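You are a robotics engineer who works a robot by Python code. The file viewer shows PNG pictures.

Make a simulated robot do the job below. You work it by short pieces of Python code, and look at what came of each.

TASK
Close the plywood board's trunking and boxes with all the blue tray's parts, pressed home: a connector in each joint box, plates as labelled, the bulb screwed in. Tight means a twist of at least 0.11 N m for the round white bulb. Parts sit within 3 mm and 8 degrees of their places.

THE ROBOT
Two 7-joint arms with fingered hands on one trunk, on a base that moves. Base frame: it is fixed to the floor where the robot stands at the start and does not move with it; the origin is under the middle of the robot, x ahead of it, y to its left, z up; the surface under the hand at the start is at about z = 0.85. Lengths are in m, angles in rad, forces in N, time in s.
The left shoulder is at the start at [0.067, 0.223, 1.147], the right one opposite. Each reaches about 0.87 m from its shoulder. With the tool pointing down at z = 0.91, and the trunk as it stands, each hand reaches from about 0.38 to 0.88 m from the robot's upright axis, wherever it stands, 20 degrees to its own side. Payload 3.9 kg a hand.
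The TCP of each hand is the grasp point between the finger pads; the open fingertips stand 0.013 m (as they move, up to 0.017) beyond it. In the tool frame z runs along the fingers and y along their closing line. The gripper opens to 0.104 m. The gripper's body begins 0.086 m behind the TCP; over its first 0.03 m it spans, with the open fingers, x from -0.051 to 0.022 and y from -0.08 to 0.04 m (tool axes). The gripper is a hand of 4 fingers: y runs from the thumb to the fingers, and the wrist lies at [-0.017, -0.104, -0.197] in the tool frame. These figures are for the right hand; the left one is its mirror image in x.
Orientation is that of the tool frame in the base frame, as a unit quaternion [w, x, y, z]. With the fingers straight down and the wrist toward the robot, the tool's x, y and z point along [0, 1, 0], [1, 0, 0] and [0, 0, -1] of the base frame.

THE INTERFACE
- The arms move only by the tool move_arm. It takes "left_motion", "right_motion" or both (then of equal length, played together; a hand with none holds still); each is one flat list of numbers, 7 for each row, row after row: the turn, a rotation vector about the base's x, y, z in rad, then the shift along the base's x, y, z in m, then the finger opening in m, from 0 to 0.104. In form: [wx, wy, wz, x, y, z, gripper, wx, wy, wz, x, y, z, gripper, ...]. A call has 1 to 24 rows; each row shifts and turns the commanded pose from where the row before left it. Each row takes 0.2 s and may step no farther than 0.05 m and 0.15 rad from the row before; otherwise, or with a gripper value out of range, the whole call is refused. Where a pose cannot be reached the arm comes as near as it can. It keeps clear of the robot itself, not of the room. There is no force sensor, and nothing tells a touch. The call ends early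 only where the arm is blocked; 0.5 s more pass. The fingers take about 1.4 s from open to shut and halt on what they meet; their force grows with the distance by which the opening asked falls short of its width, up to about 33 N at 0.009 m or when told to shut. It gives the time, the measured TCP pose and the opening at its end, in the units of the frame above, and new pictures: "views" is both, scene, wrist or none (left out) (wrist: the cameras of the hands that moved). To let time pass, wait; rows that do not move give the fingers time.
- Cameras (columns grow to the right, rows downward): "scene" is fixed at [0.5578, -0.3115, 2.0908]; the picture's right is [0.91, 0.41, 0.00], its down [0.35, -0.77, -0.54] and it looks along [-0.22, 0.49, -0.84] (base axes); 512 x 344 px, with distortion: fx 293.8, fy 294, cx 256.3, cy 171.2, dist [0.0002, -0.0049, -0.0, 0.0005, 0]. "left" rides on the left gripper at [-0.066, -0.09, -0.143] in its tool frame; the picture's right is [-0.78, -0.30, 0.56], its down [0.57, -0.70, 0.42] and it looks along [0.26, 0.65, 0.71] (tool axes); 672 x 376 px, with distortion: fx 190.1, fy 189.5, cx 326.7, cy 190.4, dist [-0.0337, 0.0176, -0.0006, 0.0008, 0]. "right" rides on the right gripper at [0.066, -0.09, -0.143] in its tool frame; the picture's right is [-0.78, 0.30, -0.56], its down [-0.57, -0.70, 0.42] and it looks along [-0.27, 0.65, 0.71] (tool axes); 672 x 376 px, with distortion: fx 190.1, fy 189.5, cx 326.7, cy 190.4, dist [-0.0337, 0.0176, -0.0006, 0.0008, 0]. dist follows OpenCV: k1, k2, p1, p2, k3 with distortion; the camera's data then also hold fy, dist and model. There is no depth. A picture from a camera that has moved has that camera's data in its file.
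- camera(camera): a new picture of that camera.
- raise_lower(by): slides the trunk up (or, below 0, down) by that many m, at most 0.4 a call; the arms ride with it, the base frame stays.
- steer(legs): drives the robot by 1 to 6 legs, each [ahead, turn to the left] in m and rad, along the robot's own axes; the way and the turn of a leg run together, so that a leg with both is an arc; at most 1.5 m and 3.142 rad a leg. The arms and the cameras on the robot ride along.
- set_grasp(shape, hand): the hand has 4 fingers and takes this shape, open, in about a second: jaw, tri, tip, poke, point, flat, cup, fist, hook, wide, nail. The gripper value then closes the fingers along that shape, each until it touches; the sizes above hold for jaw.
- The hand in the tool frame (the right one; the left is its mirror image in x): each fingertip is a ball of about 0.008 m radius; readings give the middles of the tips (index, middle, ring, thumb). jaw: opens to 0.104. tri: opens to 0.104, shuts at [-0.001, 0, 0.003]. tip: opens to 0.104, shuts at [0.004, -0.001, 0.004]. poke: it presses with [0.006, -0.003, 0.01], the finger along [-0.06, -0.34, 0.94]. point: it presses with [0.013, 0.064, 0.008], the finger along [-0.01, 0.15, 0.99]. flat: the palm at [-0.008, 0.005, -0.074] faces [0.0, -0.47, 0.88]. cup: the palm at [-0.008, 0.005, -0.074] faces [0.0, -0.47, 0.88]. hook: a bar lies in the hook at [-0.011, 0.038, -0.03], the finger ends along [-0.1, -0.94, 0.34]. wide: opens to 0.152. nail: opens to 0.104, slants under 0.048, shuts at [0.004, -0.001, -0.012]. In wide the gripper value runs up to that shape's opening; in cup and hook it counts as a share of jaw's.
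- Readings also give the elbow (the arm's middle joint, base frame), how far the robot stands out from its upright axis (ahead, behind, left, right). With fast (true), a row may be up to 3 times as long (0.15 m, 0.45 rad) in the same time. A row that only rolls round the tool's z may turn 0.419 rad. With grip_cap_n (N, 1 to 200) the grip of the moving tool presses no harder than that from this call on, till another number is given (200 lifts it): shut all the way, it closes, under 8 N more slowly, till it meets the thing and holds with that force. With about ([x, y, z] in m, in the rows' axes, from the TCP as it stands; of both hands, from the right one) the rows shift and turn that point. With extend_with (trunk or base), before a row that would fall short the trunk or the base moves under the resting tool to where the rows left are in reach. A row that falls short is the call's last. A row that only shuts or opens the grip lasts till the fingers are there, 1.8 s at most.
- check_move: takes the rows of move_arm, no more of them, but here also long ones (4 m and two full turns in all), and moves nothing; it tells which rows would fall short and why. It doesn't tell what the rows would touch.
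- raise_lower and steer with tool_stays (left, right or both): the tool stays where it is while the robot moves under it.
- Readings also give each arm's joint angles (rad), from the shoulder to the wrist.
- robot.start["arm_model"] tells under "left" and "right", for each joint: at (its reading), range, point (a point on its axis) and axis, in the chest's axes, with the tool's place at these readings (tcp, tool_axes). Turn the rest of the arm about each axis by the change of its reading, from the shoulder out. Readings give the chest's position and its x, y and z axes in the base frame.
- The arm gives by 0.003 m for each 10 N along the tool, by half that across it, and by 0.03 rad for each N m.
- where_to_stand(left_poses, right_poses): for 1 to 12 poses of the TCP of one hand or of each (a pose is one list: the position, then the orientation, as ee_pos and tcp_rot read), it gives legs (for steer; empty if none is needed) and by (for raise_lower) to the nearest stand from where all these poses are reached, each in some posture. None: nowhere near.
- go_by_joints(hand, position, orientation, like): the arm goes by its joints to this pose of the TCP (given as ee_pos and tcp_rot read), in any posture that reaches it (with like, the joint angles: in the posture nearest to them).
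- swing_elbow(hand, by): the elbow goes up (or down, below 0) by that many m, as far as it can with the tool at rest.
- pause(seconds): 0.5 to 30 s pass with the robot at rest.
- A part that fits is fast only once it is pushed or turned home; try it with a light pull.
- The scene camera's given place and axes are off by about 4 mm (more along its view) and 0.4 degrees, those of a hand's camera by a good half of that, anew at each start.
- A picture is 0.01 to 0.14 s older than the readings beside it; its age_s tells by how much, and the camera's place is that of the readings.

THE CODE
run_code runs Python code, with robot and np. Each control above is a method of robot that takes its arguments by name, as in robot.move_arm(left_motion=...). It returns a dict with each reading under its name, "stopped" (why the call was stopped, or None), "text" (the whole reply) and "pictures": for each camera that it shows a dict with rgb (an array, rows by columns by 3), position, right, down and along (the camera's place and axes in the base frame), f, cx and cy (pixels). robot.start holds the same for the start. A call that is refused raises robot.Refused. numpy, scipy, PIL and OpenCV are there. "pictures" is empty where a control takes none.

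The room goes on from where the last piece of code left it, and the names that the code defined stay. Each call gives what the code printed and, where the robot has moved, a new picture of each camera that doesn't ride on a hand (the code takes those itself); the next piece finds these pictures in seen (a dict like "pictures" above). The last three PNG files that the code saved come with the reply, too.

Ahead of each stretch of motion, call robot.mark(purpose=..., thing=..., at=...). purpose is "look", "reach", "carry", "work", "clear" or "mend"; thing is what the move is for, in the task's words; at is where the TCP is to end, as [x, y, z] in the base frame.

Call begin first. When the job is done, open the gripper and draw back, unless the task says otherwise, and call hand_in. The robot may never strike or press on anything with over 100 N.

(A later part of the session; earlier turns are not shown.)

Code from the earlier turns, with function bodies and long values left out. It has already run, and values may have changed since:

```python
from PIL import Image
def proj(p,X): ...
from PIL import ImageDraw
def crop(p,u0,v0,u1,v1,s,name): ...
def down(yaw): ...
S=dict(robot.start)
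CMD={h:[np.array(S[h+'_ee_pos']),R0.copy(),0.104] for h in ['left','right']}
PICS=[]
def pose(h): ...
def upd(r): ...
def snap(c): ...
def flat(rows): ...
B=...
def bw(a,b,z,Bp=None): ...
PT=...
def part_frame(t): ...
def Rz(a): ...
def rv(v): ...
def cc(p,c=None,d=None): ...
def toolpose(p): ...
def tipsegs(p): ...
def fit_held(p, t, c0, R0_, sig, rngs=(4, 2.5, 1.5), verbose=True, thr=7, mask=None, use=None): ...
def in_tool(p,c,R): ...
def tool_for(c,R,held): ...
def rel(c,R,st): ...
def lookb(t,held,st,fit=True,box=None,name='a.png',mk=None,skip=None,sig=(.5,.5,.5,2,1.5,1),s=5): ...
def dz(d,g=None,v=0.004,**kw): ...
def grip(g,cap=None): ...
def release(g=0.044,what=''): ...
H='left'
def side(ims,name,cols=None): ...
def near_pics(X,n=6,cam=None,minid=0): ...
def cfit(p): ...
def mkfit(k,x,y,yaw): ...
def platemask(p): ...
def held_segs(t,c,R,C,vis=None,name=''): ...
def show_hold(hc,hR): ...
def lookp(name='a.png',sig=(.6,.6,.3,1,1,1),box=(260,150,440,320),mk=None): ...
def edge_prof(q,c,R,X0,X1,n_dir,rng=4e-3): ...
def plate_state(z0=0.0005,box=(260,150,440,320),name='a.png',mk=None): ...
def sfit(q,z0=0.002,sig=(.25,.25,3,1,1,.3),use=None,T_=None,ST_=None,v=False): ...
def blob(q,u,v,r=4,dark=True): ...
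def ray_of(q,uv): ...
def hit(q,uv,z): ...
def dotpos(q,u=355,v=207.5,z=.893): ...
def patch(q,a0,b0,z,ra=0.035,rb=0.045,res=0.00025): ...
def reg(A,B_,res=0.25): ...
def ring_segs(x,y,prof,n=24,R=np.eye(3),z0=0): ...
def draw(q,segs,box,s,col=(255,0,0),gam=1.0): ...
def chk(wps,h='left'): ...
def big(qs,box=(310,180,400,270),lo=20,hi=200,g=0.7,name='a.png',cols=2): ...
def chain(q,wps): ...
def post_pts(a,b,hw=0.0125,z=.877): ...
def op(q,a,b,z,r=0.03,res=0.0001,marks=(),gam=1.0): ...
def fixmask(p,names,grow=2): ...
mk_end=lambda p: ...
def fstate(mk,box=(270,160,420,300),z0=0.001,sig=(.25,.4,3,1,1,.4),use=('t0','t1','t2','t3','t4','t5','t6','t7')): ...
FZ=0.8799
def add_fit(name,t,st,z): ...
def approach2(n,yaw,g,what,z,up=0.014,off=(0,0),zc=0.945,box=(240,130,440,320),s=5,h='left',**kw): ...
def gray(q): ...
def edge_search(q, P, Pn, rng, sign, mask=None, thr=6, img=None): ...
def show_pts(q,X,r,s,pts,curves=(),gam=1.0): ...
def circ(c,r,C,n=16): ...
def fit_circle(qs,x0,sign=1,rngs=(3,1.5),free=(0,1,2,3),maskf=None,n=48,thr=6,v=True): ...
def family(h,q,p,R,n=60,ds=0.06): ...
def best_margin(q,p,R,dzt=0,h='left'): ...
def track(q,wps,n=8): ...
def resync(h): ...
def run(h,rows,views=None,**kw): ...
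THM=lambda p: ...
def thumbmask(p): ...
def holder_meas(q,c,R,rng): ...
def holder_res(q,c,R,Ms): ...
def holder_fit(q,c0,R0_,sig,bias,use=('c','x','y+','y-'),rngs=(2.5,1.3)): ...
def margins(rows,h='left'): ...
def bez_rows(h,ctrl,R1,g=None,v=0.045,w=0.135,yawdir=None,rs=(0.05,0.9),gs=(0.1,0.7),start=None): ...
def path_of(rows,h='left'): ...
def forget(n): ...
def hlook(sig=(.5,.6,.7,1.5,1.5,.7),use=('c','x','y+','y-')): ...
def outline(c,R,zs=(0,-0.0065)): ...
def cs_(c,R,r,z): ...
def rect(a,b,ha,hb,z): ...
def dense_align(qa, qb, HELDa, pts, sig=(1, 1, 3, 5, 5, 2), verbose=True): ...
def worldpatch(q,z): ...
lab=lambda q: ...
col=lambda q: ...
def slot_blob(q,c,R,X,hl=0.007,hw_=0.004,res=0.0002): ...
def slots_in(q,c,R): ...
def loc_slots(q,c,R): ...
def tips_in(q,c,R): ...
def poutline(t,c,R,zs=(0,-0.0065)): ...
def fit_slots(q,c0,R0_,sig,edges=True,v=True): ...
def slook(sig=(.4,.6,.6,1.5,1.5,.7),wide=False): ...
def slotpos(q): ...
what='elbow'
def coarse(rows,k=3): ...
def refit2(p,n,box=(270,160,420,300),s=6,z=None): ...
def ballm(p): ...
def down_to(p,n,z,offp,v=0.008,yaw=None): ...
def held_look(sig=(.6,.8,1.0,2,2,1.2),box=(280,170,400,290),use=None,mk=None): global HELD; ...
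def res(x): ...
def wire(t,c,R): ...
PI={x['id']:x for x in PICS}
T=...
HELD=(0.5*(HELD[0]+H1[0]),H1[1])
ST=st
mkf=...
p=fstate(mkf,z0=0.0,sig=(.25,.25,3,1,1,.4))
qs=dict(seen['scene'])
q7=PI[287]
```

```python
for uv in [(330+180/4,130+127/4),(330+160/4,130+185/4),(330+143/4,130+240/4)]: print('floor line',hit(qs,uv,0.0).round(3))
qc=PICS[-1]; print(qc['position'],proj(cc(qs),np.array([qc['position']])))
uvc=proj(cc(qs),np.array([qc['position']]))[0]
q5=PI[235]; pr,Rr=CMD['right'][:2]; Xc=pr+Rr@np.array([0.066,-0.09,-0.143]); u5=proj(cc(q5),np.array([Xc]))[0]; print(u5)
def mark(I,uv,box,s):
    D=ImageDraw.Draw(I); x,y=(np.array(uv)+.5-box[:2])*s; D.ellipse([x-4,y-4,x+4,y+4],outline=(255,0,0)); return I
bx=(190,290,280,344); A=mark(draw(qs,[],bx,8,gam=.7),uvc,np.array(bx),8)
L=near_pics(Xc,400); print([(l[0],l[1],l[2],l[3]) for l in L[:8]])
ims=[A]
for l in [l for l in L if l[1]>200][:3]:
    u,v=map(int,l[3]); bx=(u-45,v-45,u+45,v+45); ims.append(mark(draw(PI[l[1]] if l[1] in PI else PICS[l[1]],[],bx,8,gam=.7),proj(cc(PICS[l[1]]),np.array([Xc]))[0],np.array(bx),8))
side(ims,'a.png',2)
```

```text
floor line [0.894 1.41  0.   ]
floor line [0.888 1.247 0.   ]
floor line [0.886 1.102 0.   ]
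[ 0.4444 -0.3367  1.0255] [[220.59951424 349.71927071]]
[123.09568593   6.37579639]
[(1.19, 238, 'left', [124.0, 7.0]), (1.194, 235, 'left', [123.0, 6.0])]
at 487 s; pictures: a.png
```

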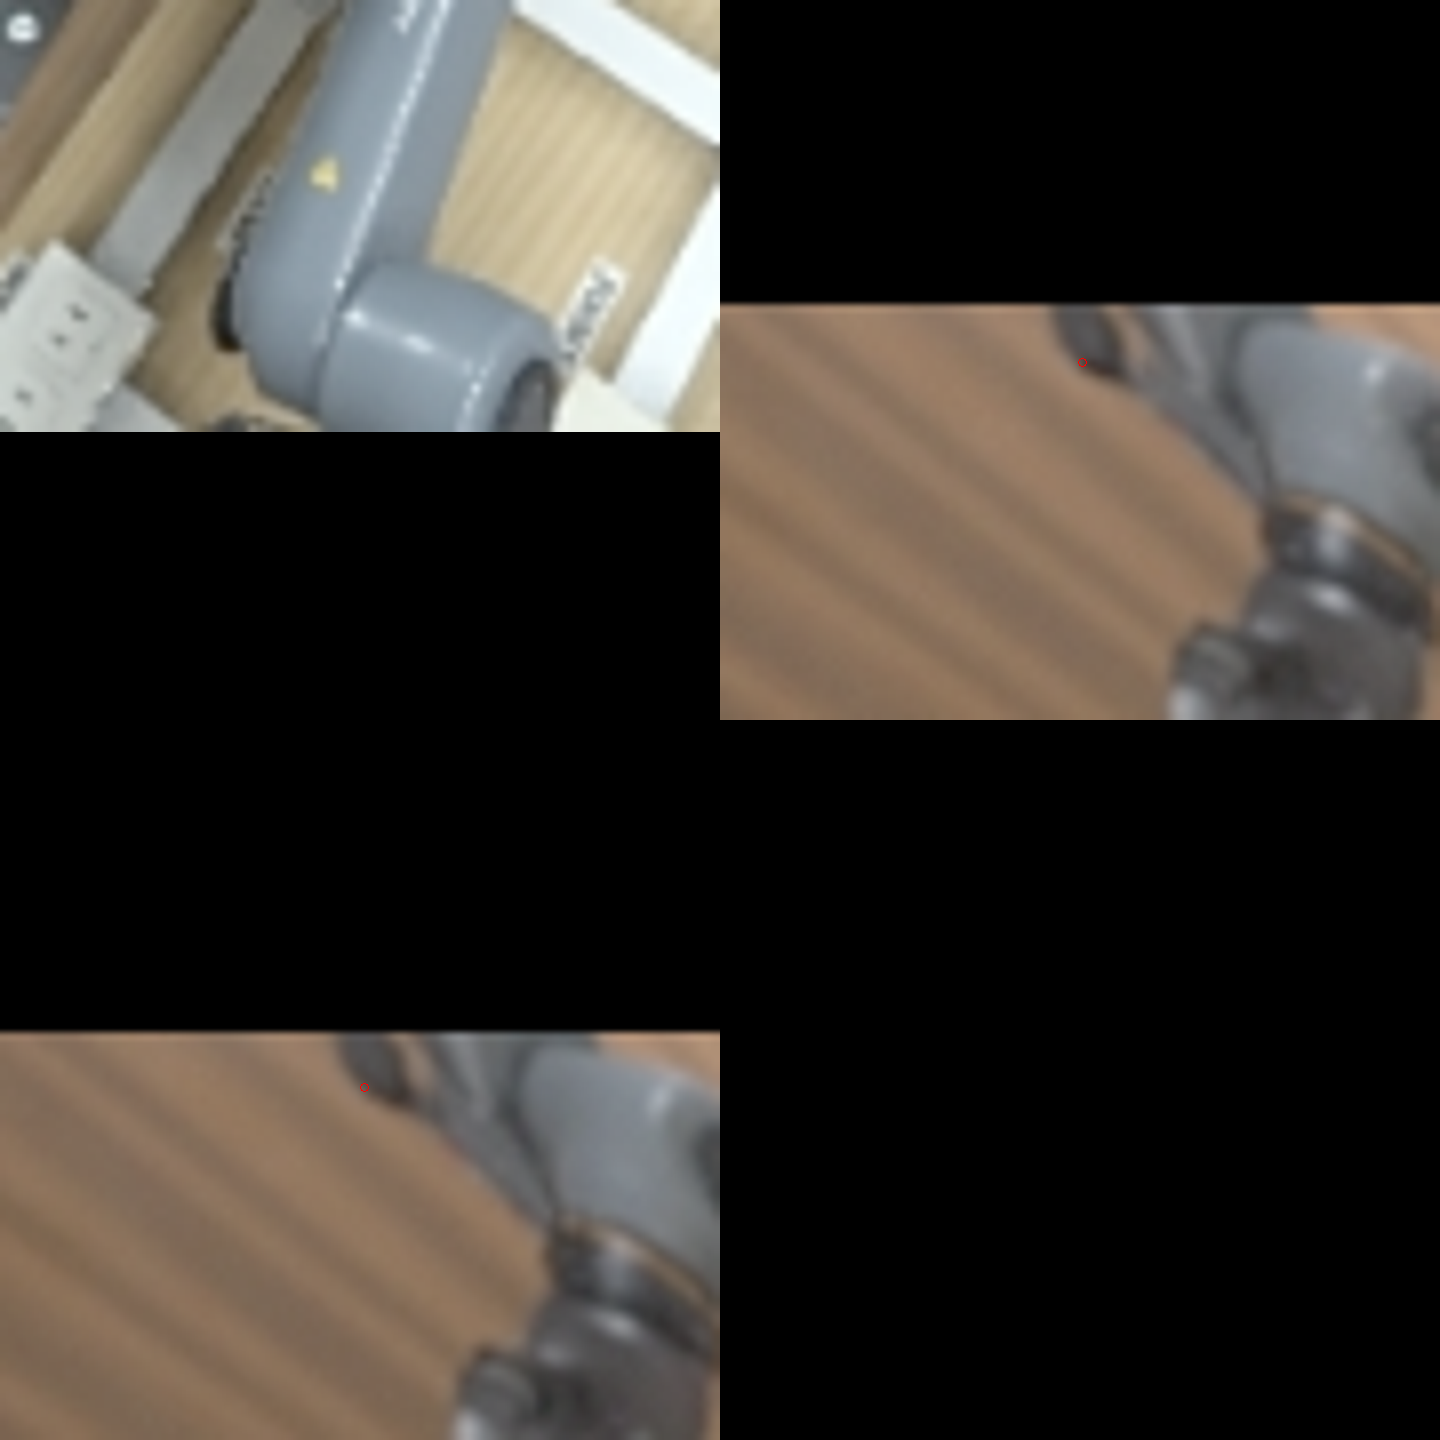

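```python
release(0.050,what)
q=lookb(T,HELD,ST,fit=False); c,R=fit_held(q,dict(T,ch='rgb'),ST[0],ST[1],(.25,.25,3,1,1,.4),rngs=(2.4,1.3),mask=mkf(q),thr=4,verbose=False,use=('t0','t4','t5')); print(rel(c,R,ST))
what='tee'
t=PT['tee']; R=down(t['yaw']-15); tgt=np.array([t['x'],t['y'],0.897])+Rz(t['yaw'])@np.array([0,0.0173,0]); print(tgt)
P0=CMD['left'][0]
rows=bez_rows('left',[P0+[0,0,.09],P0+[0,0.03,.10],[0.55,-0.05,.98],[0.60,0.28,.97],tgt+[-0.02,-0.02,.06],tgt+[0,0,.04],tgt],R,g=0.050,yawdir=1,rs=(0.1,0.85),w=0.145)
print(path_of(rows).round(3)[[0,1,2,3,-3,-2,-1]]); St=bw(B['a1'],B['bt'],.883)
print(len(rows),*margins(rows))
ext=np.array([[0,0,0,0,0,-0.024,0.05],[0,0,0,0,0,0.035,0.05],[0,0,-1.0,-0.1,-0.2,0.06,0.05],[0,0,-1.355,0.01,-0.305,0,0.05],[0,0,0,0,0,-0.085,0.05]])
print(robot.check_move(left_motion=flat(np.vstack([coarse(rows,2),ext])))['text'])
```

```text
left t=488.4 pos [ 0.5512 -0.3678  0.884 ] err mm [-0.1 -0.2  0.4] rot err [0.25 0.28 0.41] gap 0.0506 q [ 0.98  0.26 -1.08  1.23  0.58 -0.99  0.7 ]
tool vs cmd [ 0.2 -1.8  0.9] [0.33 0.18 0.62] n [85, 26, 24, 31] d [-0.   -0.05 -0.06  0.21 -1.1   1.78] gap 0.0506
pred [-0.14 -0.24  1.8 ] [0.38 0.12 0.32]
(array([0.04, 0.02, 0.07]), array([-0.71,  1.07,  0.34]))
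[0.68173477 0.40536282 0.897     ]
[[ 0.551 -0.366  0.907]
 [ 0.552 -0.343  0.942]
 [ 0.553 -0.303  0.958]
 [ 0.555 -0.264  0.964]
 [ 0.669  0.383  0.933]
 [ 0.68   0.404  0.912]
 [ 0.682  0.405  0.897]]
25 [0.69, 0.78, 0.76, 0.66, 0.57, 0.49, 0.43, 0.4, 0.35, 0.3, 0.26, 0.24, 0.23, 0.23, 0.25, 0.28, 0.33, 0.39, 0.43, 0.4, 0.38, 0.38, 0.41, 0.46, 0.47] [ 1.14  1.48 -1.78  1.33  1.48 -1.43  2.54]
every row is in reach
left fingertips at the last pose, as now bent (base frame): [[0.618, -0.122, 0.879], [0.627, -0.103, 0.879], [0.598, -0.07, 0.938], [0.561, -0.087, 0.88]]
at 488 s; pictures: scene
```

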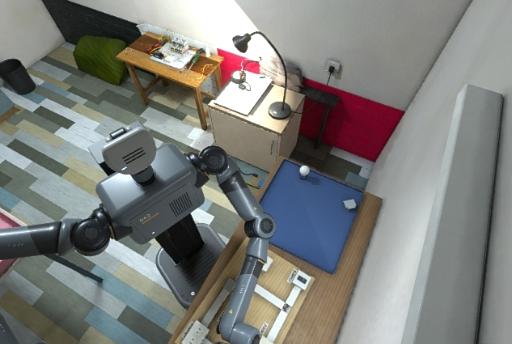

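```python
rows=bez_rows('left',[P0+[0,0,.09],P0+[0,0.03,.10],[0.55,-0.05,.98],[0.60,0.28,.97],tgt+[-0.02,-0.02,.06],tgt+[0,0,.04],tgt],R,g=0.050,yawdir=1,rs=(0.06,0.88),w=0.148,v=0.048); print(len(rows))
robot.mark(purpose='reach',thing=what,at=[float(tgt[0]),float(tgt[1]),0.873])
run('left',rows)
q=snap('left'); q['d']=np.zeros(6); print(toolpose(q)[0].round(4),((toolpose(q)[0]-CMD['left'][0])*1e3).round(1)); c,Rp=refit2(q,'tee')
```

```text
24
left t=493.8 pos [0.6826 0.4053 0.8987] err mm [ 0.9 -0.1  1.7] rot err [-0.43 -0.2   0.39] gap 0.0504 q [ 0.35  1.21 -0.47  1.25  0.85 -1.83  2.35]
[0.6811 0.4057 0.8993] [-0.7  0.3  2.3]
held dx [ 1.39  0.1   0.    0.   -0.    0.24] sd [0.16 0.11 0.02 0.02 0.02 0.24] {'t0': (30, 0.06), 't1': (17, 0.25), 't2': (1, -0.07), 't3': (2, 0.16), 't4': (18, 0.34), 't5': (2, 0.14), 't6': (2, -0.06), 't7': (19, 0.25)}
{'x': 0.6947, 'y': 0.4168, 'yaw': 127.1126}
in tool [-16.84   5.29  29.09] rot [-0.13 -0.34 14.86] k 0
tips [array([27.5, -1. , 25.4]), array([34. , 19.6, 25.4]), array([-33.5,  26.5,  26.8])]
at 494 s; pictures: scene, a.png
```

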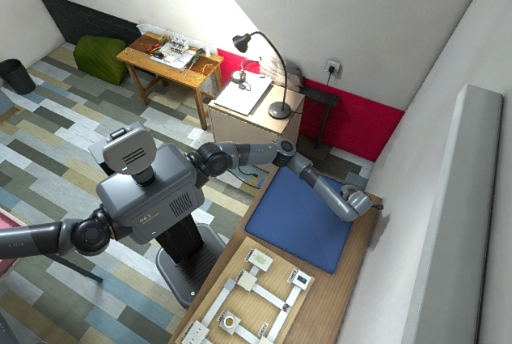

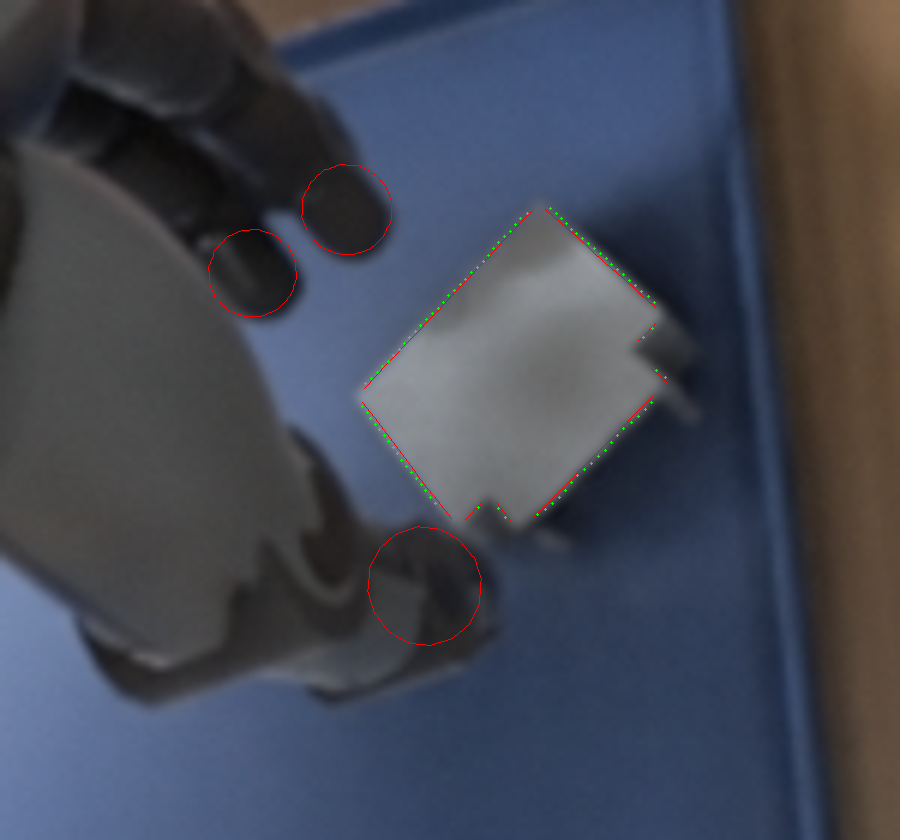

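```python
t=PT['tee']; tp,tR=toolpose(q); tgt=np.array([t['x'],t['y'],0.8722])+Rz(t['yaw'])@np.array([0.0014,0.0207,0]); R=down(t['yaw']-7-0.3)
cm=CMD['left'][0]+tgt-tp+[0,0,0.001]
rows=bez_rows('left',[cm+[0,0,0.02],cm+[0,0,0.012],cm],R,v=0.008,rs=(0,0.4))
tx=robot.check_move(left_motion=flat(rows))['text']; print(len(rows),tx[:150])
if tx.startswith('every'):
    run('left',rows); q=snap('left'); q['d']=np.zeros(6); print(toolpose(q)[0].round(4),((toolpose(q)[0]-CMD['left'][0])*1e3).round(1)); c,Rp=refit2(q,'tee')
```

```text
6 every row is in reach
left fingertips at the last pose, as now bent (base frame): [[0.671, 0.437, 0.867], [0.652, 0.428, 0.867], [0.656, 0.384, 0.925]
left t=495.3 pos [0.6789 0.404  0.8712] err mm [ 0.9 -1.1  0.3] rot err [-0.44 -0.12  0.21] gap 0.0504 q [ 0.41  1.14 -0.51  1.12  0.86 -1.83  2.44]
[0.6773 0.4044 0.8699] [-0.7 -0.7 -1. ]
held dx [-0.78  0.35 -0.   -0.    0.   -0.61] sd [0.15 0.14 0.02 0.02 0.02 0.25] {'t0': (29, -0.06), 't2': (2, -0.17), 't3': (2, 0.06), 't4': (18, 0.07), 't5': (2, -0.26), 't6': (2, -0.09), 't7': (18, 0.03)}
{'x': 0.6949, 'y': 0.416, 'yaw': 126.5065}
in tool [-21.02   1.2   -0.25] rot [-0.2  -0.36  6.44] k 0
tips [array([31.7,  6.8, -3.9]), array([35.2, 28.2, -4. ]), array([-32.6,  25. ,  -2.6])]
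at 495 s; pictures: scene, a.png
```

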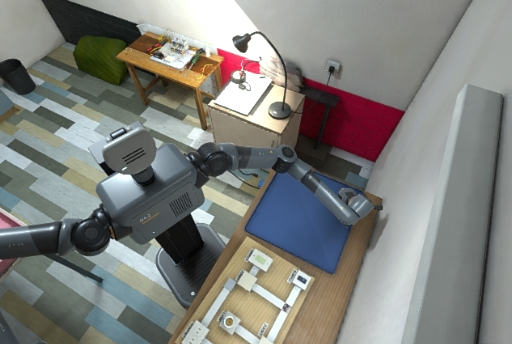

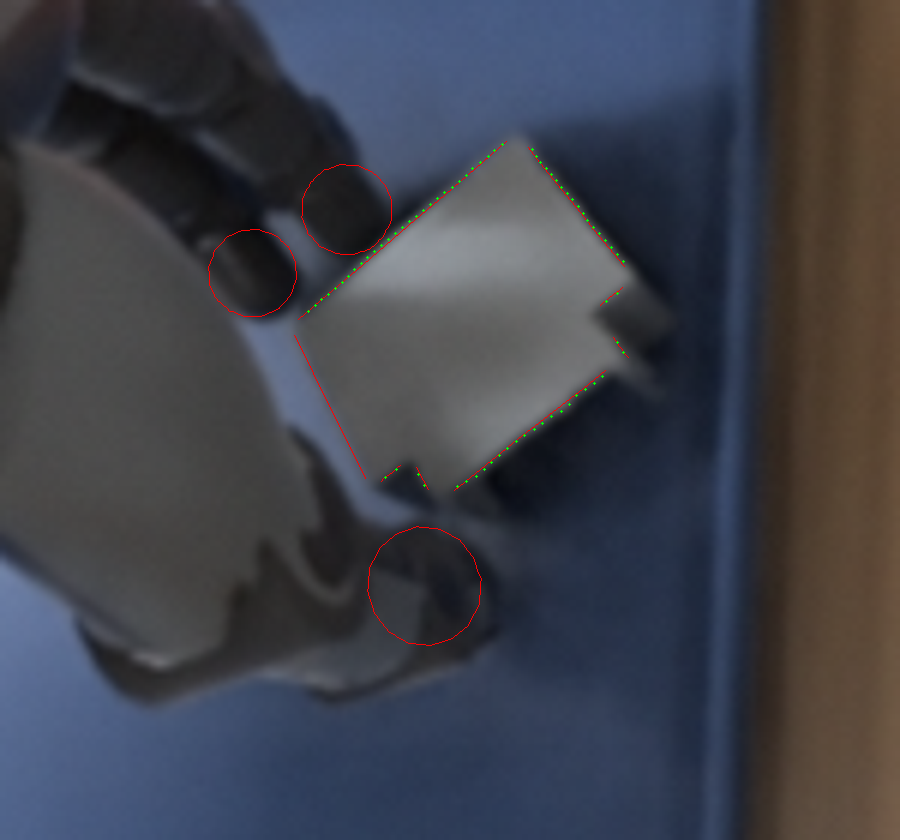

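```python
grip(0.0,12); upd(robot.pause(seconds=0.5))
G1=snap('left'); G1['d']=np.zeros(6); print(toolpose(G1)[0].round(4),S['left_finger_gap'],np.round(G1['tips'][[0,1,3]]*1e3,1).tolist())
c,Rp=refit2(G1,'tee'); T=PT['tee']; HELD=in_tool(G1,c,Rp); H1=HELD
```

```text
left t=496.6 pos [0.679  0.404  0.8712] err mm [ 1.  -1.1  0.3] rot err [-0.44 -0.12  0.21] gap 0.0287 q [ 0.41  1.14 -0.51  1.12  0.86 -1.83  2.44]
[0.6773 0.4044 0.8699] 0.0243 [[-8.1, 24.5, 4.6], [10.8, 12.5, 3.8], [-0.5, -24.2, 2.7]]
held dx [-2.81 -3.47  0.    0.    0.   -0.37] sd [0.17 0.12 0.02 0.02 0.02 0.28] {'t0': (19, -0.05), 't1': (11, 0.15), 't4': (17, 0.05), 't5': (2, -0.32), 't6': (2, -0.23), 't7': (18, 0.14)}
{'x': 0.6993, 'y': 0.4158, 'yaw': 126.1387}
in tool [-24.75  -1.14  -0.29] rot [-0.2  -0.39  6.08] k 0
tips [array([27.2, 13.9, -5. ]), array([17.3, 33.9, -4.1]), array([-20.4,  26.6,  -2.8])]
at 498 s; pictures: scene, a.png
```

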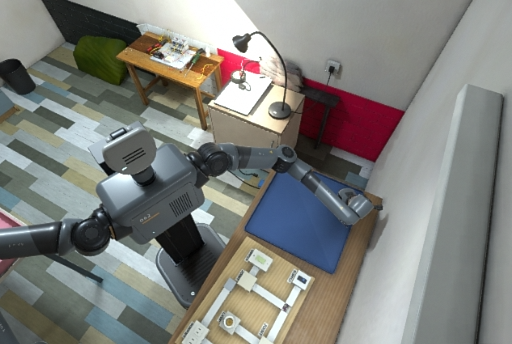

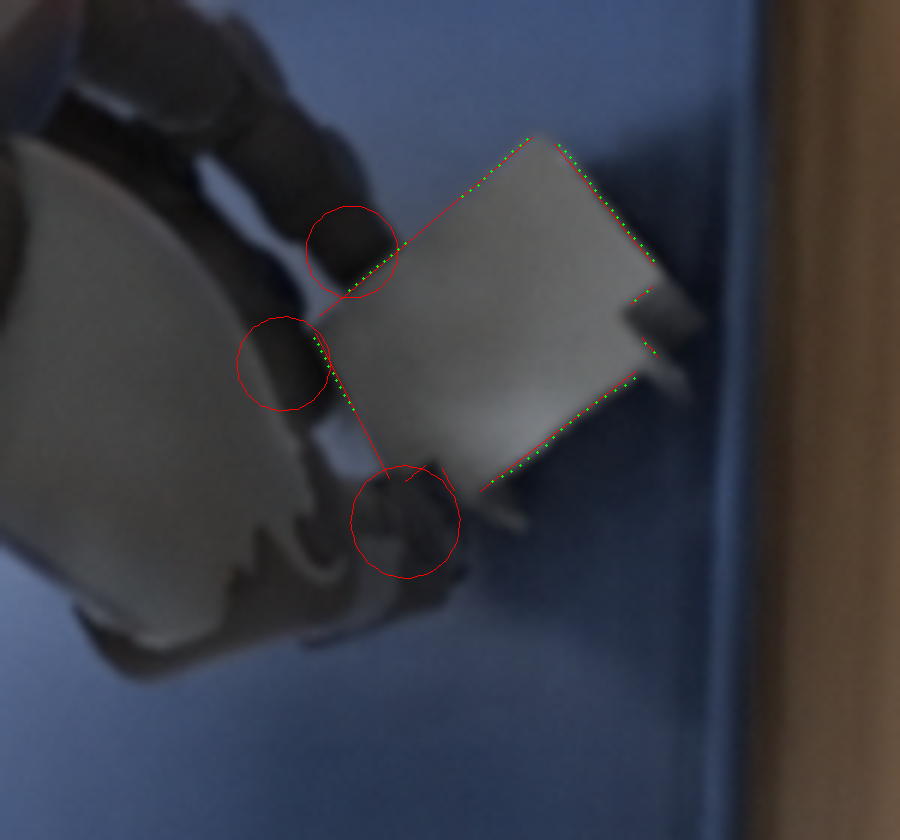

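```python
for g_ in (PICS[-2],G1):
    c0,R0h=part_frame(T) if g_ is G1 else (np.array([.6949,.416,.8701]),Rz(126.5))
    c_,R_=fit_held(g_,T,c0,R0h,(3,3,4,5,5,3),rngs=(2.2,1.3),mask=thumbmask(g_)|ballm(g_),thr=3); print(c_.round(4),tips_in(g_,c_,R_))
side([draw(g_,w_,(300,170,400,260),7,gam=0.55) for g_,w_ in ((PICS[-2],wire(T,np.array([.6949,.416,.8701]),Rz(126.5))+tipsegs(PICS[-2])),(G1,wire(T,*part_frame(T))+tipsegs(G1)),(PICS[-2],[]),(G1,[]))],'a.png',2)
```

```text
held dx [-0.02  0.05  0.01 -0.03  0.39  0.02] sd [0.62 0.19 0.89 0.8  0.76 0.5 ] {'t0': (29, -0.03), 't2': (2, -0.11), 't3': (2, -0.0), 't4': (18, 0.15), 't5': (2, -0.24), 't6': (2, -0.01), 't7': (18, 0.01)}
[0.6949 0.416  0.8701] [array([31.8,  6.8, -3.7]), array([35.2, 28.2, -3.7]), array([-32.6,  25.1,  -2.8])]
held dx [-0.6  -0.14  0.9  -0.05  0.95 -0.1 ] sd [0.58 0.17 0.86 0.76 0.93 0.43] {'t0': (22, -0.01), 't1': (11, 0.03), 't4': (17, 0.05), 't5': (2, -0.27), 't6': (2, -0.17), 't7': (18, 0.05)}
[0.6998 0.4154 0.871 ] [array([27.9, 14.1, -5.4]), array([17.9, 34.1, -4.7]), array([-19.8,  26.7,  -4. ])]
at 498 s; pictures: a.png
```

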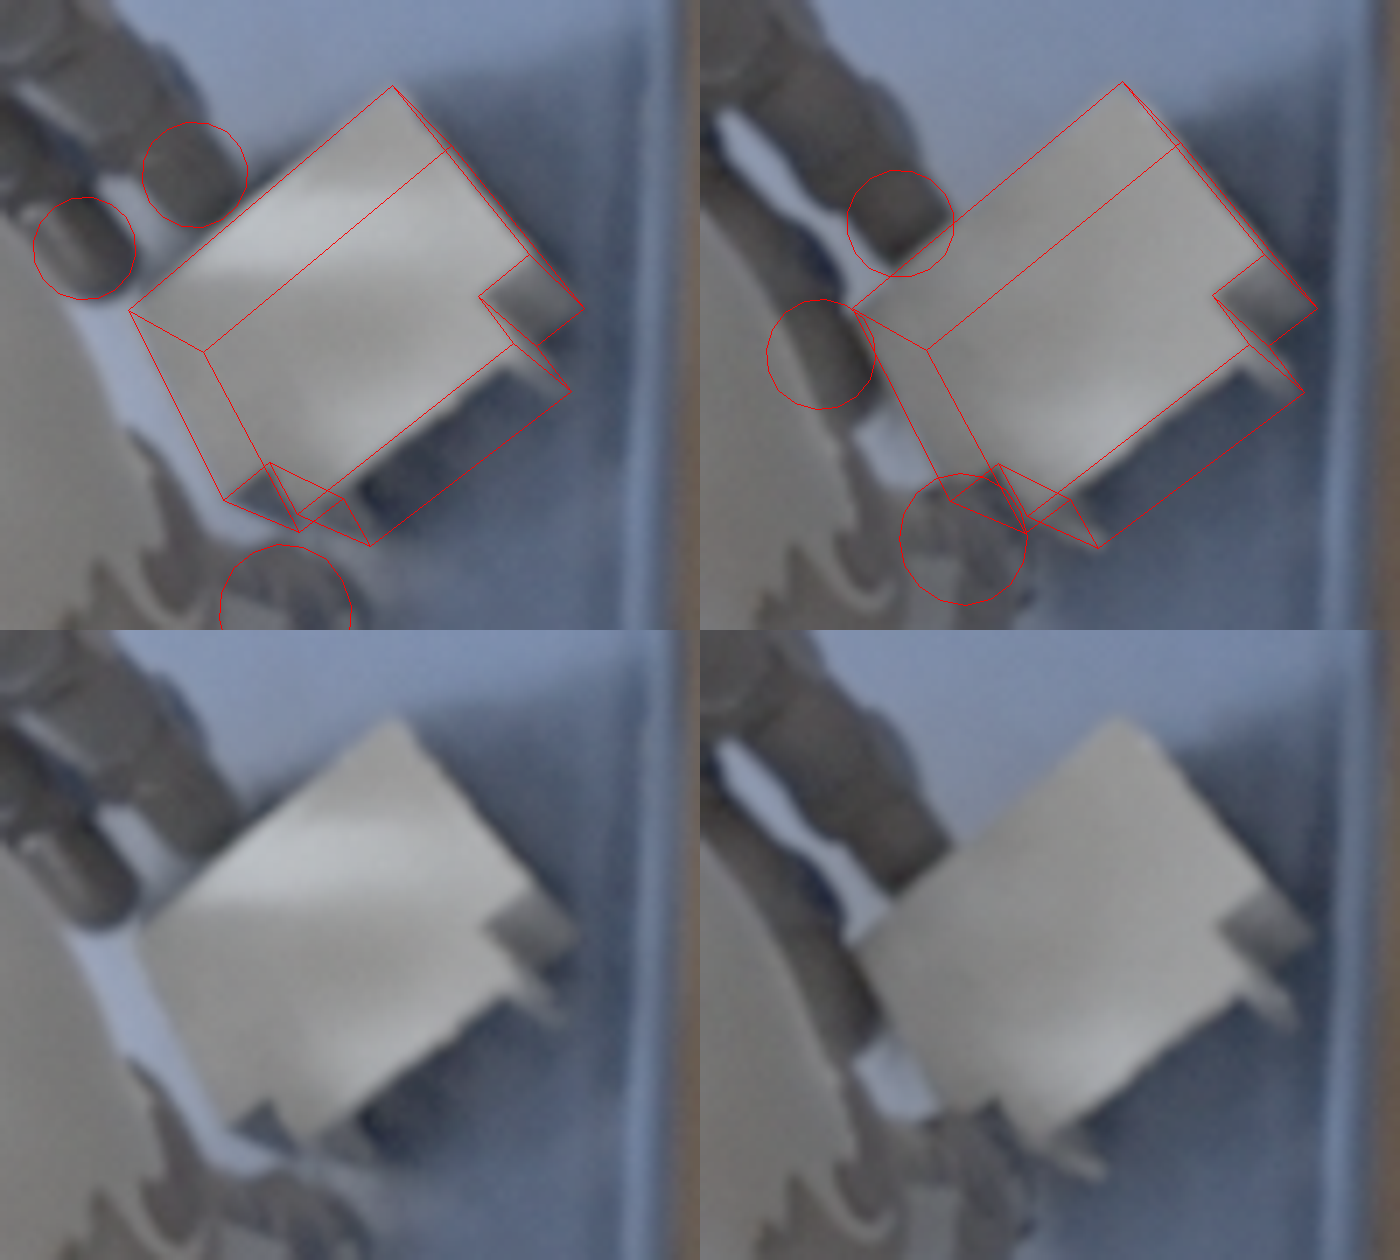

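```python
draw(G1,[],(0,0,672,376),2,gam=0.7).save('a.png')
```

```text
at 498 s; pictures: a.png
```

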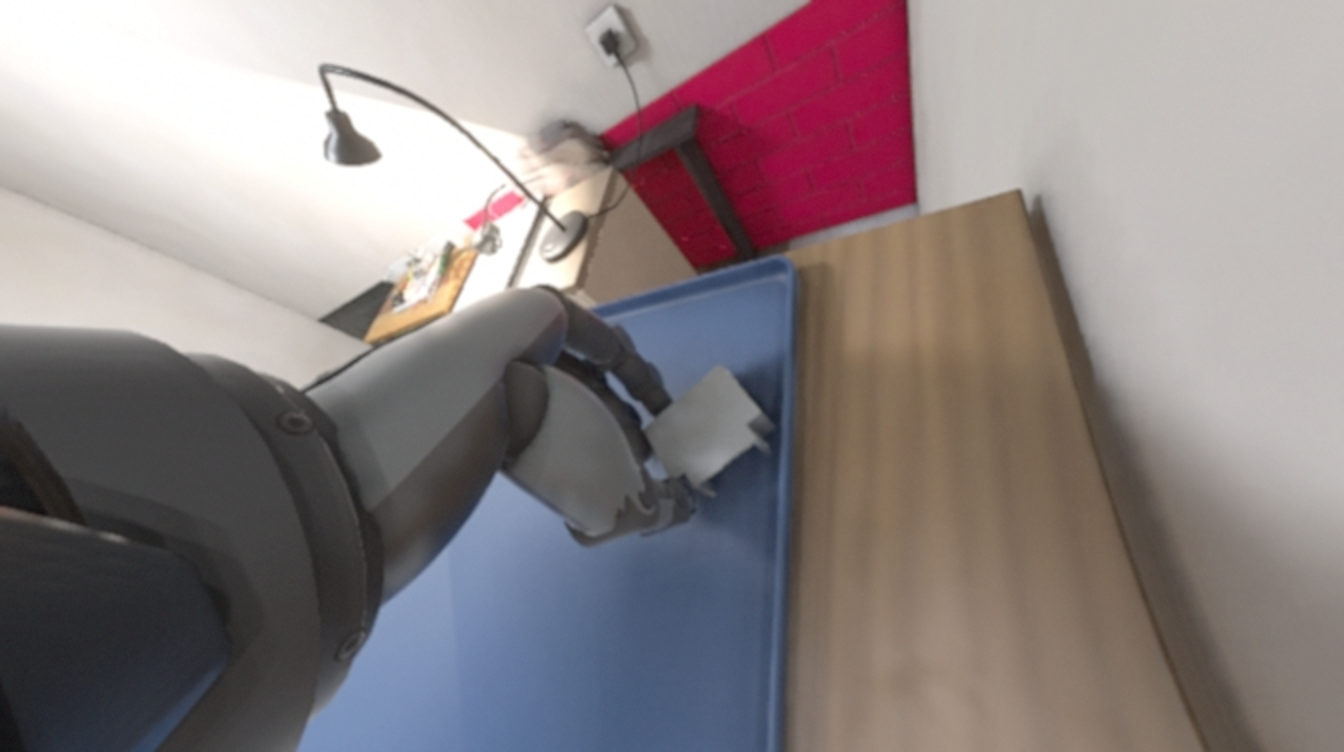

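```python
upd(robot.pause(seconds=1.5))
q=snap('left'); q['d']=np.zeros(6); print(toolpose(q)[0].round(4),S['left_finger_gap'],np.round(q['tips'][[0,1,3]]*1e3,1).tolist())
c,Rp=refit2(q,'tee')
side([draw(g_,[],(290,170,390,270),7,gam=0.5) for g_ in (G1,q)],'a.png')
```

```text
[0.6766 0.404  0.8701] 0.0 [[-8.1, 13.0, 4.2], [10.2, 1.9, 2.9], [0.1, -6.6, 1.9]]
held dx [-1.1  -0.7  -0.   -0.   -0.    7.73] sd [0.68 0.71 0.02 0.02 0.02 2.04] {'t0': (9, -0.04), 't3': (2, -0.0)}
{'x': 0.7005, 'y': 0.4153, 'yaw': 133.8706}
in tool [-26.32  -2.25  -0.07] rot [-0.2  -0.42 13.7 ] k 0
tips [array([19.1, 14.1, -4.3]), array([12.7, 34.5, -2.9]), array([ 2. , 26.7, -1.9])]
at 499 s; pictures: scene, a.png
```

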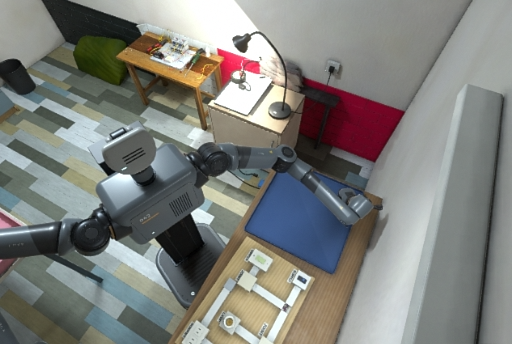

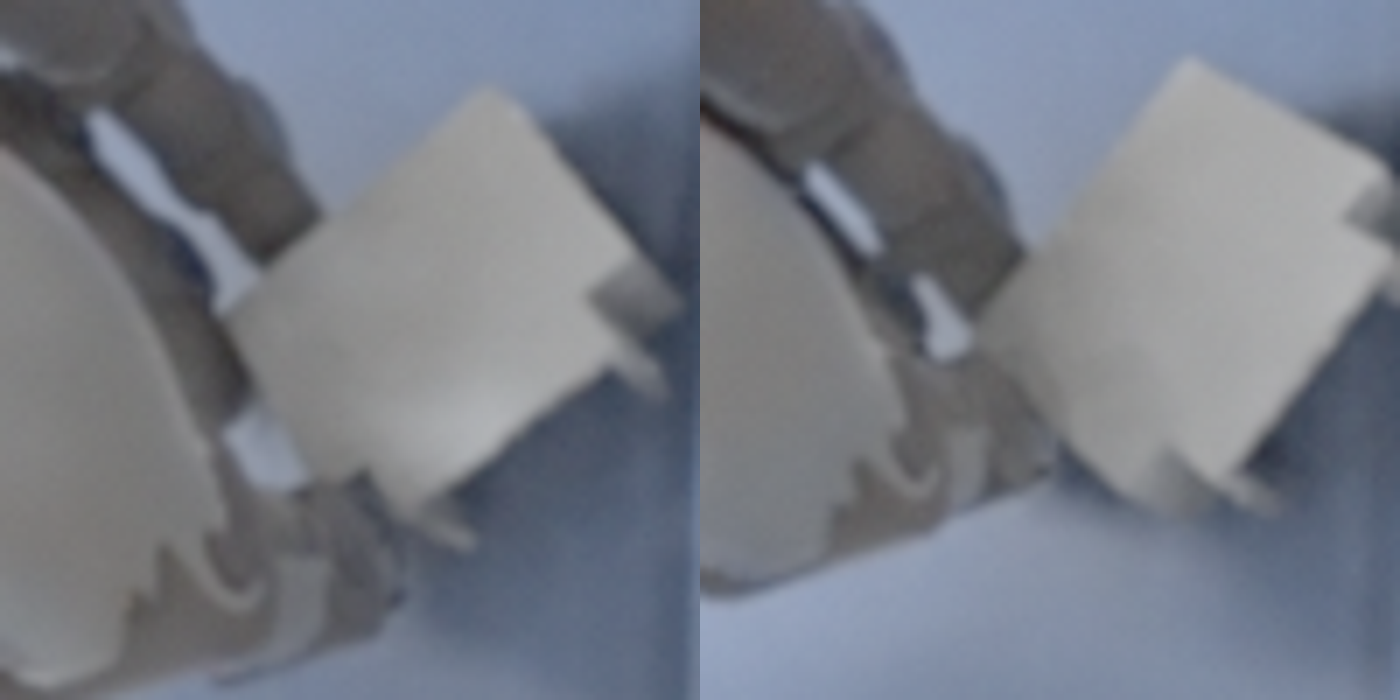

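```python
p=snap('left'); crop(p,240,130,460,330,5,'a.png'); Image.fromarray(np.asarray(p['rgb']).astype(np.uint8)).resize((1344,752)).save('b.png')
```

```text
at 499 s; pictures: a.png, b.png
```

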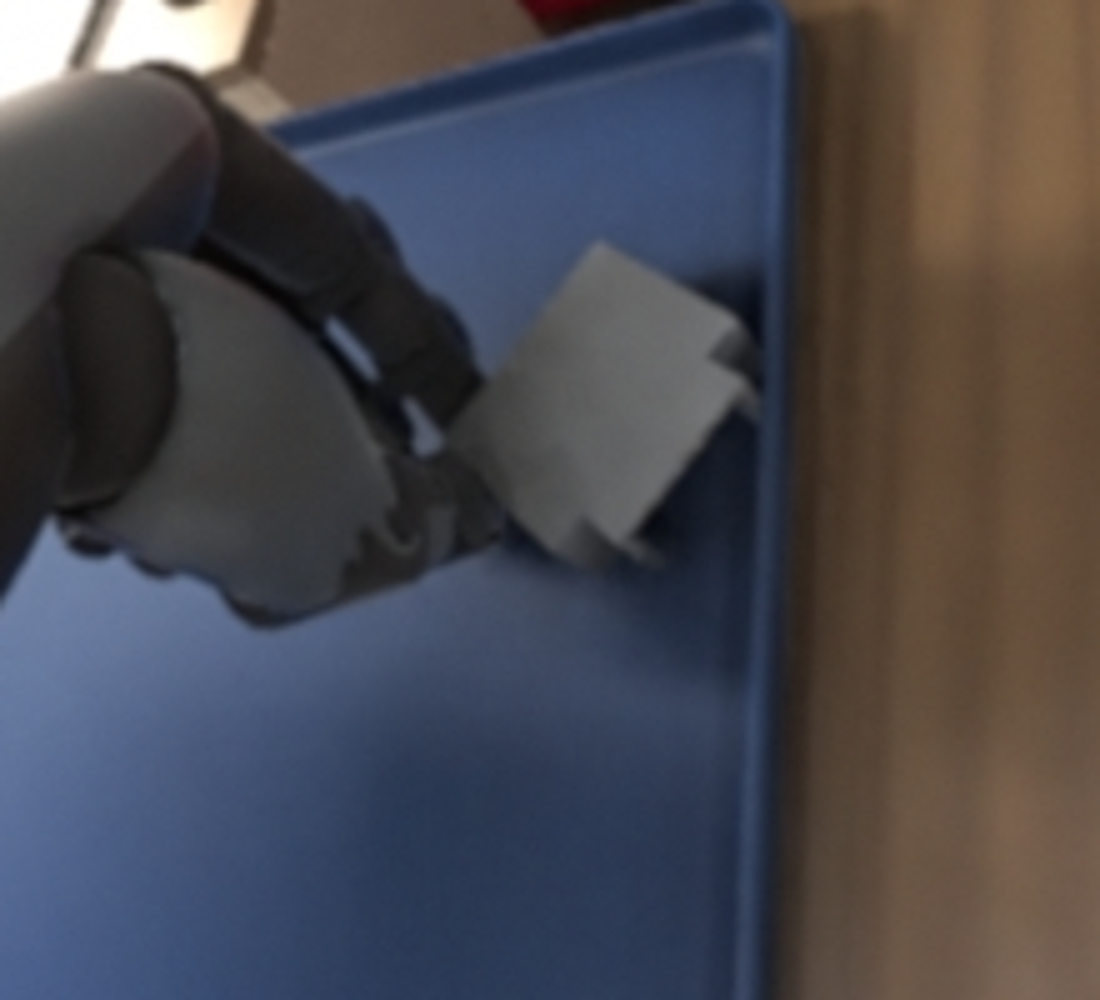

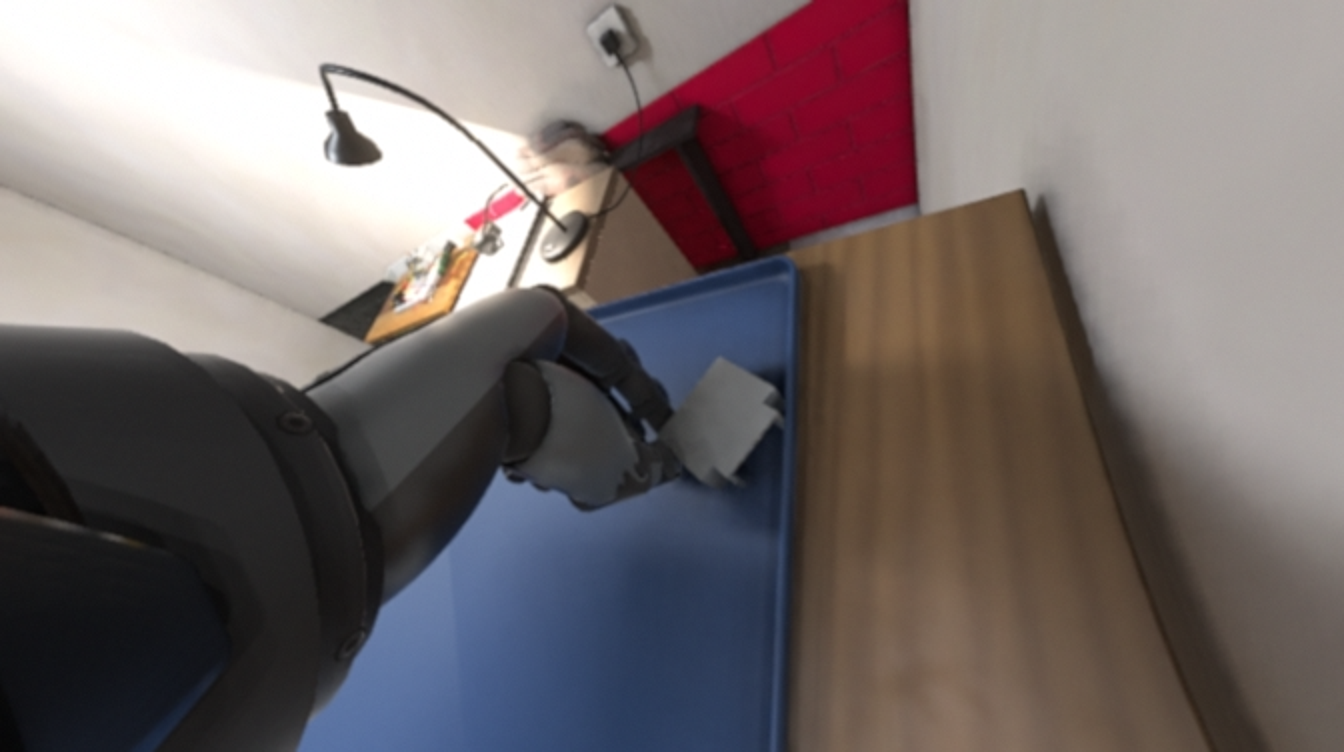

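```python
p['d']=np.zeros(6); q=cc(p)
uvs=np.array([(600,240),(740,318),(712,356),(745,378),(620,540),(582,516),(553,556),(445,440)])/5+[240-.5,130-.5]
mod=np.array([(16.8,-24.7),(-16.8,-24.7),(-16.8,-16.8),(-24.7,-16.8),(-24.7,16.8),(-16.8,16.8),(-16.8,24.7),(16.8,24.7)])*1e-3
X=np.array([hit(q,uv,.8701)[:2] for uv in uvs]); print(X.round(4))
def rig2(mod,X):
    a=mod-mod.mean(0);b=X-X.mean(0); th=np.arctan2((a[:,0]*b[:,1]-a[:,1]*b[:,0]).sum(),(a*b).sum()); R2=Rz(np.degrees(th))[:2,:2]; c=X.mean(0)-R2@mod.mean(0); return c,np.degrees(th),((mod@R2.T+c-X)*1e3).round(1)
c,th,res=rig2(mod,X); print(c,th,res.tolist())
PT['tee'].update(x=c[0],y=c[1],yaw=th); c,R=refit2(p,'tee',box=(300,160,420,270),s=9)
print(S['left_finger_gap'],S['left_fingertips'])
# rim
for uv in [(770,100),(765,300),(760,500),(752,700),(742,900),(790,100),(785,500),(768,900)]:
    print(uv,hit(q,np.array(uv)/5+[239.5,129.5],.861).round(4))
```

```text
[[0.7099 0.443 ]
 [0.7364 0.4227]
 [0.7317 0.4164]
 [0.7371 0.4119]
 [0.717  0.3859]
 [0.7099 0.39  ]
 [0.7051 0.3833]
 [0.6803 0.4051]]
[0.70779687 0.41373983] 141.57870467221863 [[0.1, 0.6], [-0.1, -0.1], [-0.3, 0.0], [0.5, -0.4], [-0.2, -0.7], [0.6, 0.2], [0.5, 0.6], [-1.0, -0.3]]
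held dx [ 4.67 -1.86  0.    0.    0.    0.4 ] sd [0.15 0.11 0.02 0.02 0.02 0.24] {'t0': (19, -0.04), 't1': (5, 0.15), 't2': (2, -0.18), 't3': (2, -0.15), 't4': (18, 0.27), 't5': (2, -0.14), 't6': (2, -0.05), 't7': (19, 0.06)}
{'x': 0.7053, 'y': 0.4181, 'yaw': 141.981}
in tool [-31.85  -2.22  -0.08] rot [-0.23 -0.4  21.81] k 0
tips [array([22.9, 16.4, -4.3]), array([19.4, 37.5, -2.9]), array([ 7.8, 31.3, -1.9])]
0.0 [[-0.0081, 0.013, 0.0042], [0.0102, 0.0019, 0.0029], [0.0306, -0.0072, -0.0575], [0.0001, -0.0066, 0.0019]]
(770, 100) [0.7397 0.4732 0.861 ]
(765, 300) [0.7379 0.4301 0.861 ]
(760, 500) [0.7366 0.3944 0.861 ]
(752, 700) [0.7352 0.3642 0.861 ]
(742, 900) [0.7337 0.3381 0.861 ]
(790, 100) [0.7434 0.472  0.861 ]
(785, 500) [0.7405 0.3943 0.861 ]
(768, 900) [0.7372 0.3387 0.861 ]
at 499 s; pictures: a.png
```

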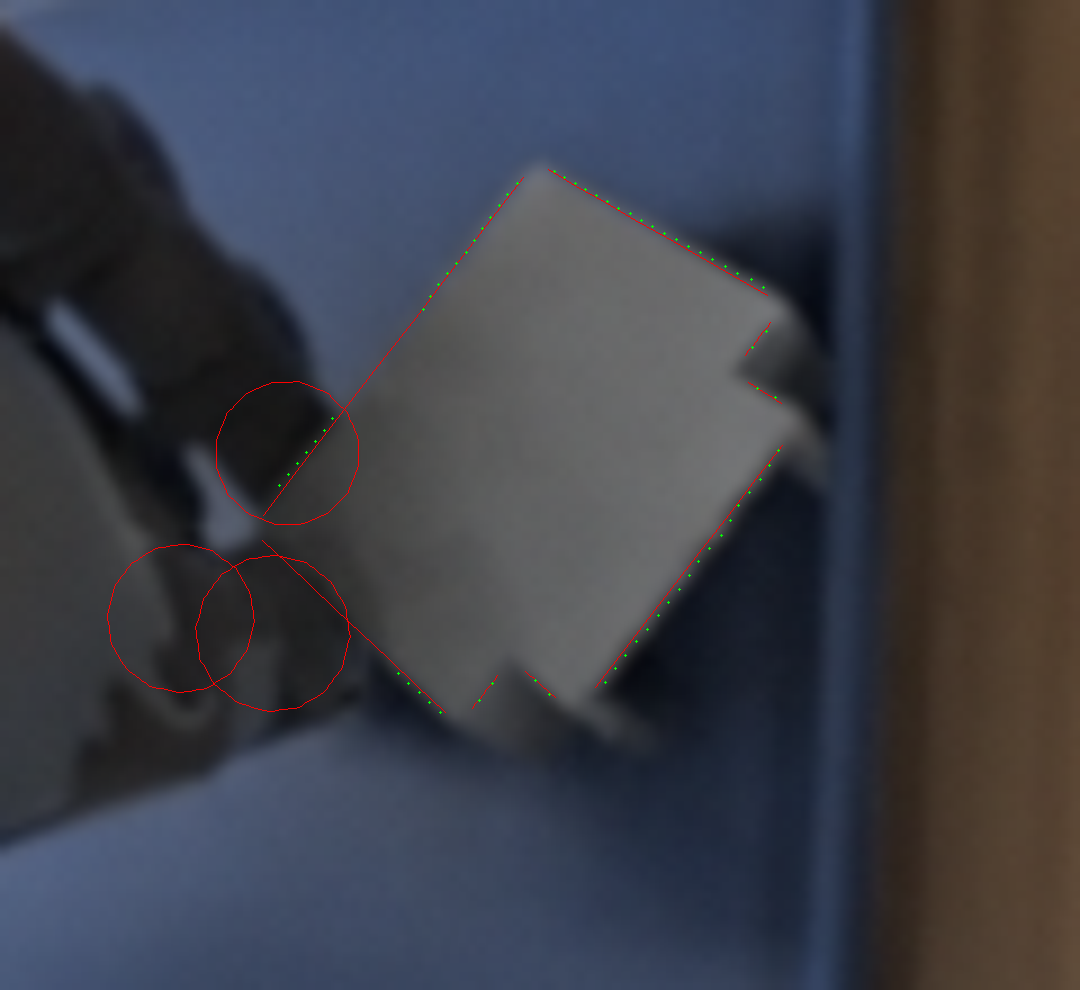

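```python
for uv in [(770,100),(765,300),(760,500),(752,700),(742,900)]:
    print(uv,hit(p,np.array(uv)/5+[239.5,129.5],.861).round(4))
print([ (j['range']) for j in robot.start['arm_model']['left']['joints']] if 'joints' in robot.start['arm_model']['left'] else robot.start['arm_model']['left'])
print(S['left_joint angles'], S['left_elbow'], S['chest position'])
for yaw in (125,130,137,145):
    for tilt in (0,8):
        R1=rv(np.radians([0,-tilt,0]))@down(yaw)
        print(yaw,tilt,end=' '); chk([(CMD['left'][0]+[0,0,.025],CMD['left'][1]),((0.694,0.403,0.897),R1),((0.694,0.403,0.871),R1)])
```

```text
(770, 100) [0.7379 0.4781 0.861 ]
(765, 300) [0.7361 0.4348 0.861 ]
(760, 500) [0.7347 0.3989 0.861 ]
(752, 700) [0.7332 0.3685 0.861 ]
(742, 900) [0.7317 0.3422 0.861 ]
{'at': [-0.12531, 0.69918, 0.53547, 2.42758, 0.89535, -1.7483, 0.21276], 'range': [[-1.15192, 2.96706], [-0.40143, 2.56563], [-2.56563, 2.56563], [0.03491, 2.51327], [-2.86234, 2.86234], [-2.00713, 2.00713], [-3.00197, 3.00197]], 'point': [[0.0698, 0.1534, 0.0001], [0.0673, 0.2229, 0.0003], [0.0573, 0.2786, -0.0655], [0.0602, 0.421, -0.2124], [0.1499, 0.4203, -0.1436], [0.3137, 0.4323, 0.0311], [0.3468, 0.4323, -0.0128]], 'axis': [[0.0, -0.9553, -0.2956], [0.9922, 0.0369, -0.1192], [0.115, -0.6415, 0.7585], [0.4646, -0.6402, -0.6118], [-0.6619, 0.2079, -0.7201], [-0.1687, -0.9774, -0.1272], [-0.602, 0.0, 0.7985]], 'slides': [False, False, False, False, False, False, False], 'tcp': [0.4182, 0.4155, -0.1654], 'tool_axes': [[0.0, 1.0, 0.0001], [1.0, 0.0, 0.0002], [0.0002, 0.0001, -1.0]]}
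[0.407, 1.138, -0.51, 1.122, 0.857, -1.829, 2.442] [0.3692, 0.3422, 1.1336] [-0.0004, 0.0007, 1.2401]
125 0 every row is in reach
left fingertips at the last pose, as now bent (base frame): [[0.693, 0.418, 0.867], [0.684, 0.398, 0.868], [0.674, 0.38, 0.928], [0.698, 0.398, 0.869]]
125 8 every row is in reach
left fingertips at the last pose, as now bent (base frame): [[0.694, 0.418, 0.867], [0.685, 0.398, 0.867], [0.666, 0.38, 0.925], [0.698, 0.398, 0.87]]
130 0 every row is in reach
left fingertips at the last pose, as now bent (base frame): [[0.692, 0.418, 0.867], [0.685, 0.397, 0.868], [0.676, 0.378, 0.928], [0.698, 0.398, 0.869]]
130 8 every row is in reach
left fingertips at the last pose, as now bent (base frame): [[0.693, 0.418, 0.867], [0.685, 0.397, 0.867], [0.668, 0.378, 0.925], [0.699, 0.398, 0.87]]
137 0 every row is in reach
left fingertips at the last pose, as now bent (base frame): [[0.69, 0.417, 0.867], [0.686, 0.396, 0.868], [0.679, 0.376, 0.928], [0.699, 0.398, 0.869]]
137 8 every row is in reach
left fingertips at the last pose, as now bent (base frame): [[0.691, 0.417, 0.867], [0.686, 0.396, 0.867], [0.671, 0.376, 0.926], [0.699, 0.398, 0.87]]
145 0 every row is in reach
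left fingertips at the last pose, as now bent (base frame): [[0.688, 0.416, 0.867], [0.687, 0.395, 0.868], [0.683, 0.374, 0.928], [0.699, 0.399, 0.869]]
145 8 every row is in reach
left fingertips at the last pose, as now bent (base frame): [[0.689, 0.416, 0.866], [0.687, 0.395, 0.867], [0.675, 0.374, 0.926], [0.7, 0.399, 0.87]]
at 499 s; pictures: scene
```

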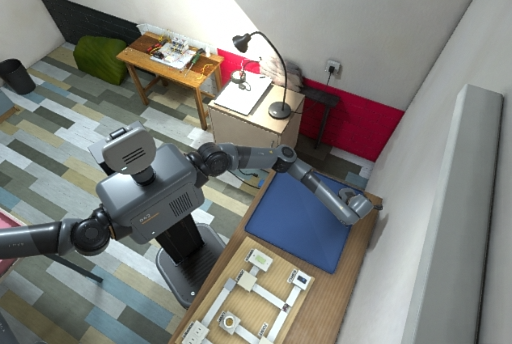

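```python
ps=snap('scene'); tp,tR=pose('left'); camp=tp+tR@np.array([-.066,-.09,-.143])
segs=[(np.array([.85,.2,z]),np.array([.85,.6,z])) for z in (.85,1.01)]+[(camp-[.003,0,0],camp+[.003,0,0]),(camp-[0,.003,0],camp+[0,.003,0])]+circ(camp,.035,cc(ps)['position'])
draw(ps,segs,(310,160,410,260),10).save('a.png'); print(camp)
for uv in [(913,205),(912,100),(910,10),(1030,195),(1075,300),(1150,560),(1240,740)]:
    o,d=cc(p)['position'],None
    print(uv,hit(p,np.array(uv)/2,0.0).round(3),hit(p,np.array(uv)/2,0.85).round(3))
```

```text
[0.78047486 0.36049648 1.01415405]
(913, 205) [0.877 1.398 0.   ] [0.795 0.524 0.85 ]
(912, 100) [0.939 1.88  0.   ] [0.805 0.601 0.85 ]
(910, 10) [1.002 2.423 0.   ] [0.816 0.689 0.85 ]
(1030, 195) [1.108 1.302 0.   ] [0.833 0.508 0.85 ]
(1075, 300) [1.108 0.971 0.   ] [0.833 0.455 0.85 ]
(1150, 560) [1.063 0.458 0.   ] [0.825 0.373 0.85 ]
(1240, 740) [1.061 0.251 0.   ] [0.825 0.339 0.85 ]
at 499 s; pictures: a.png
```

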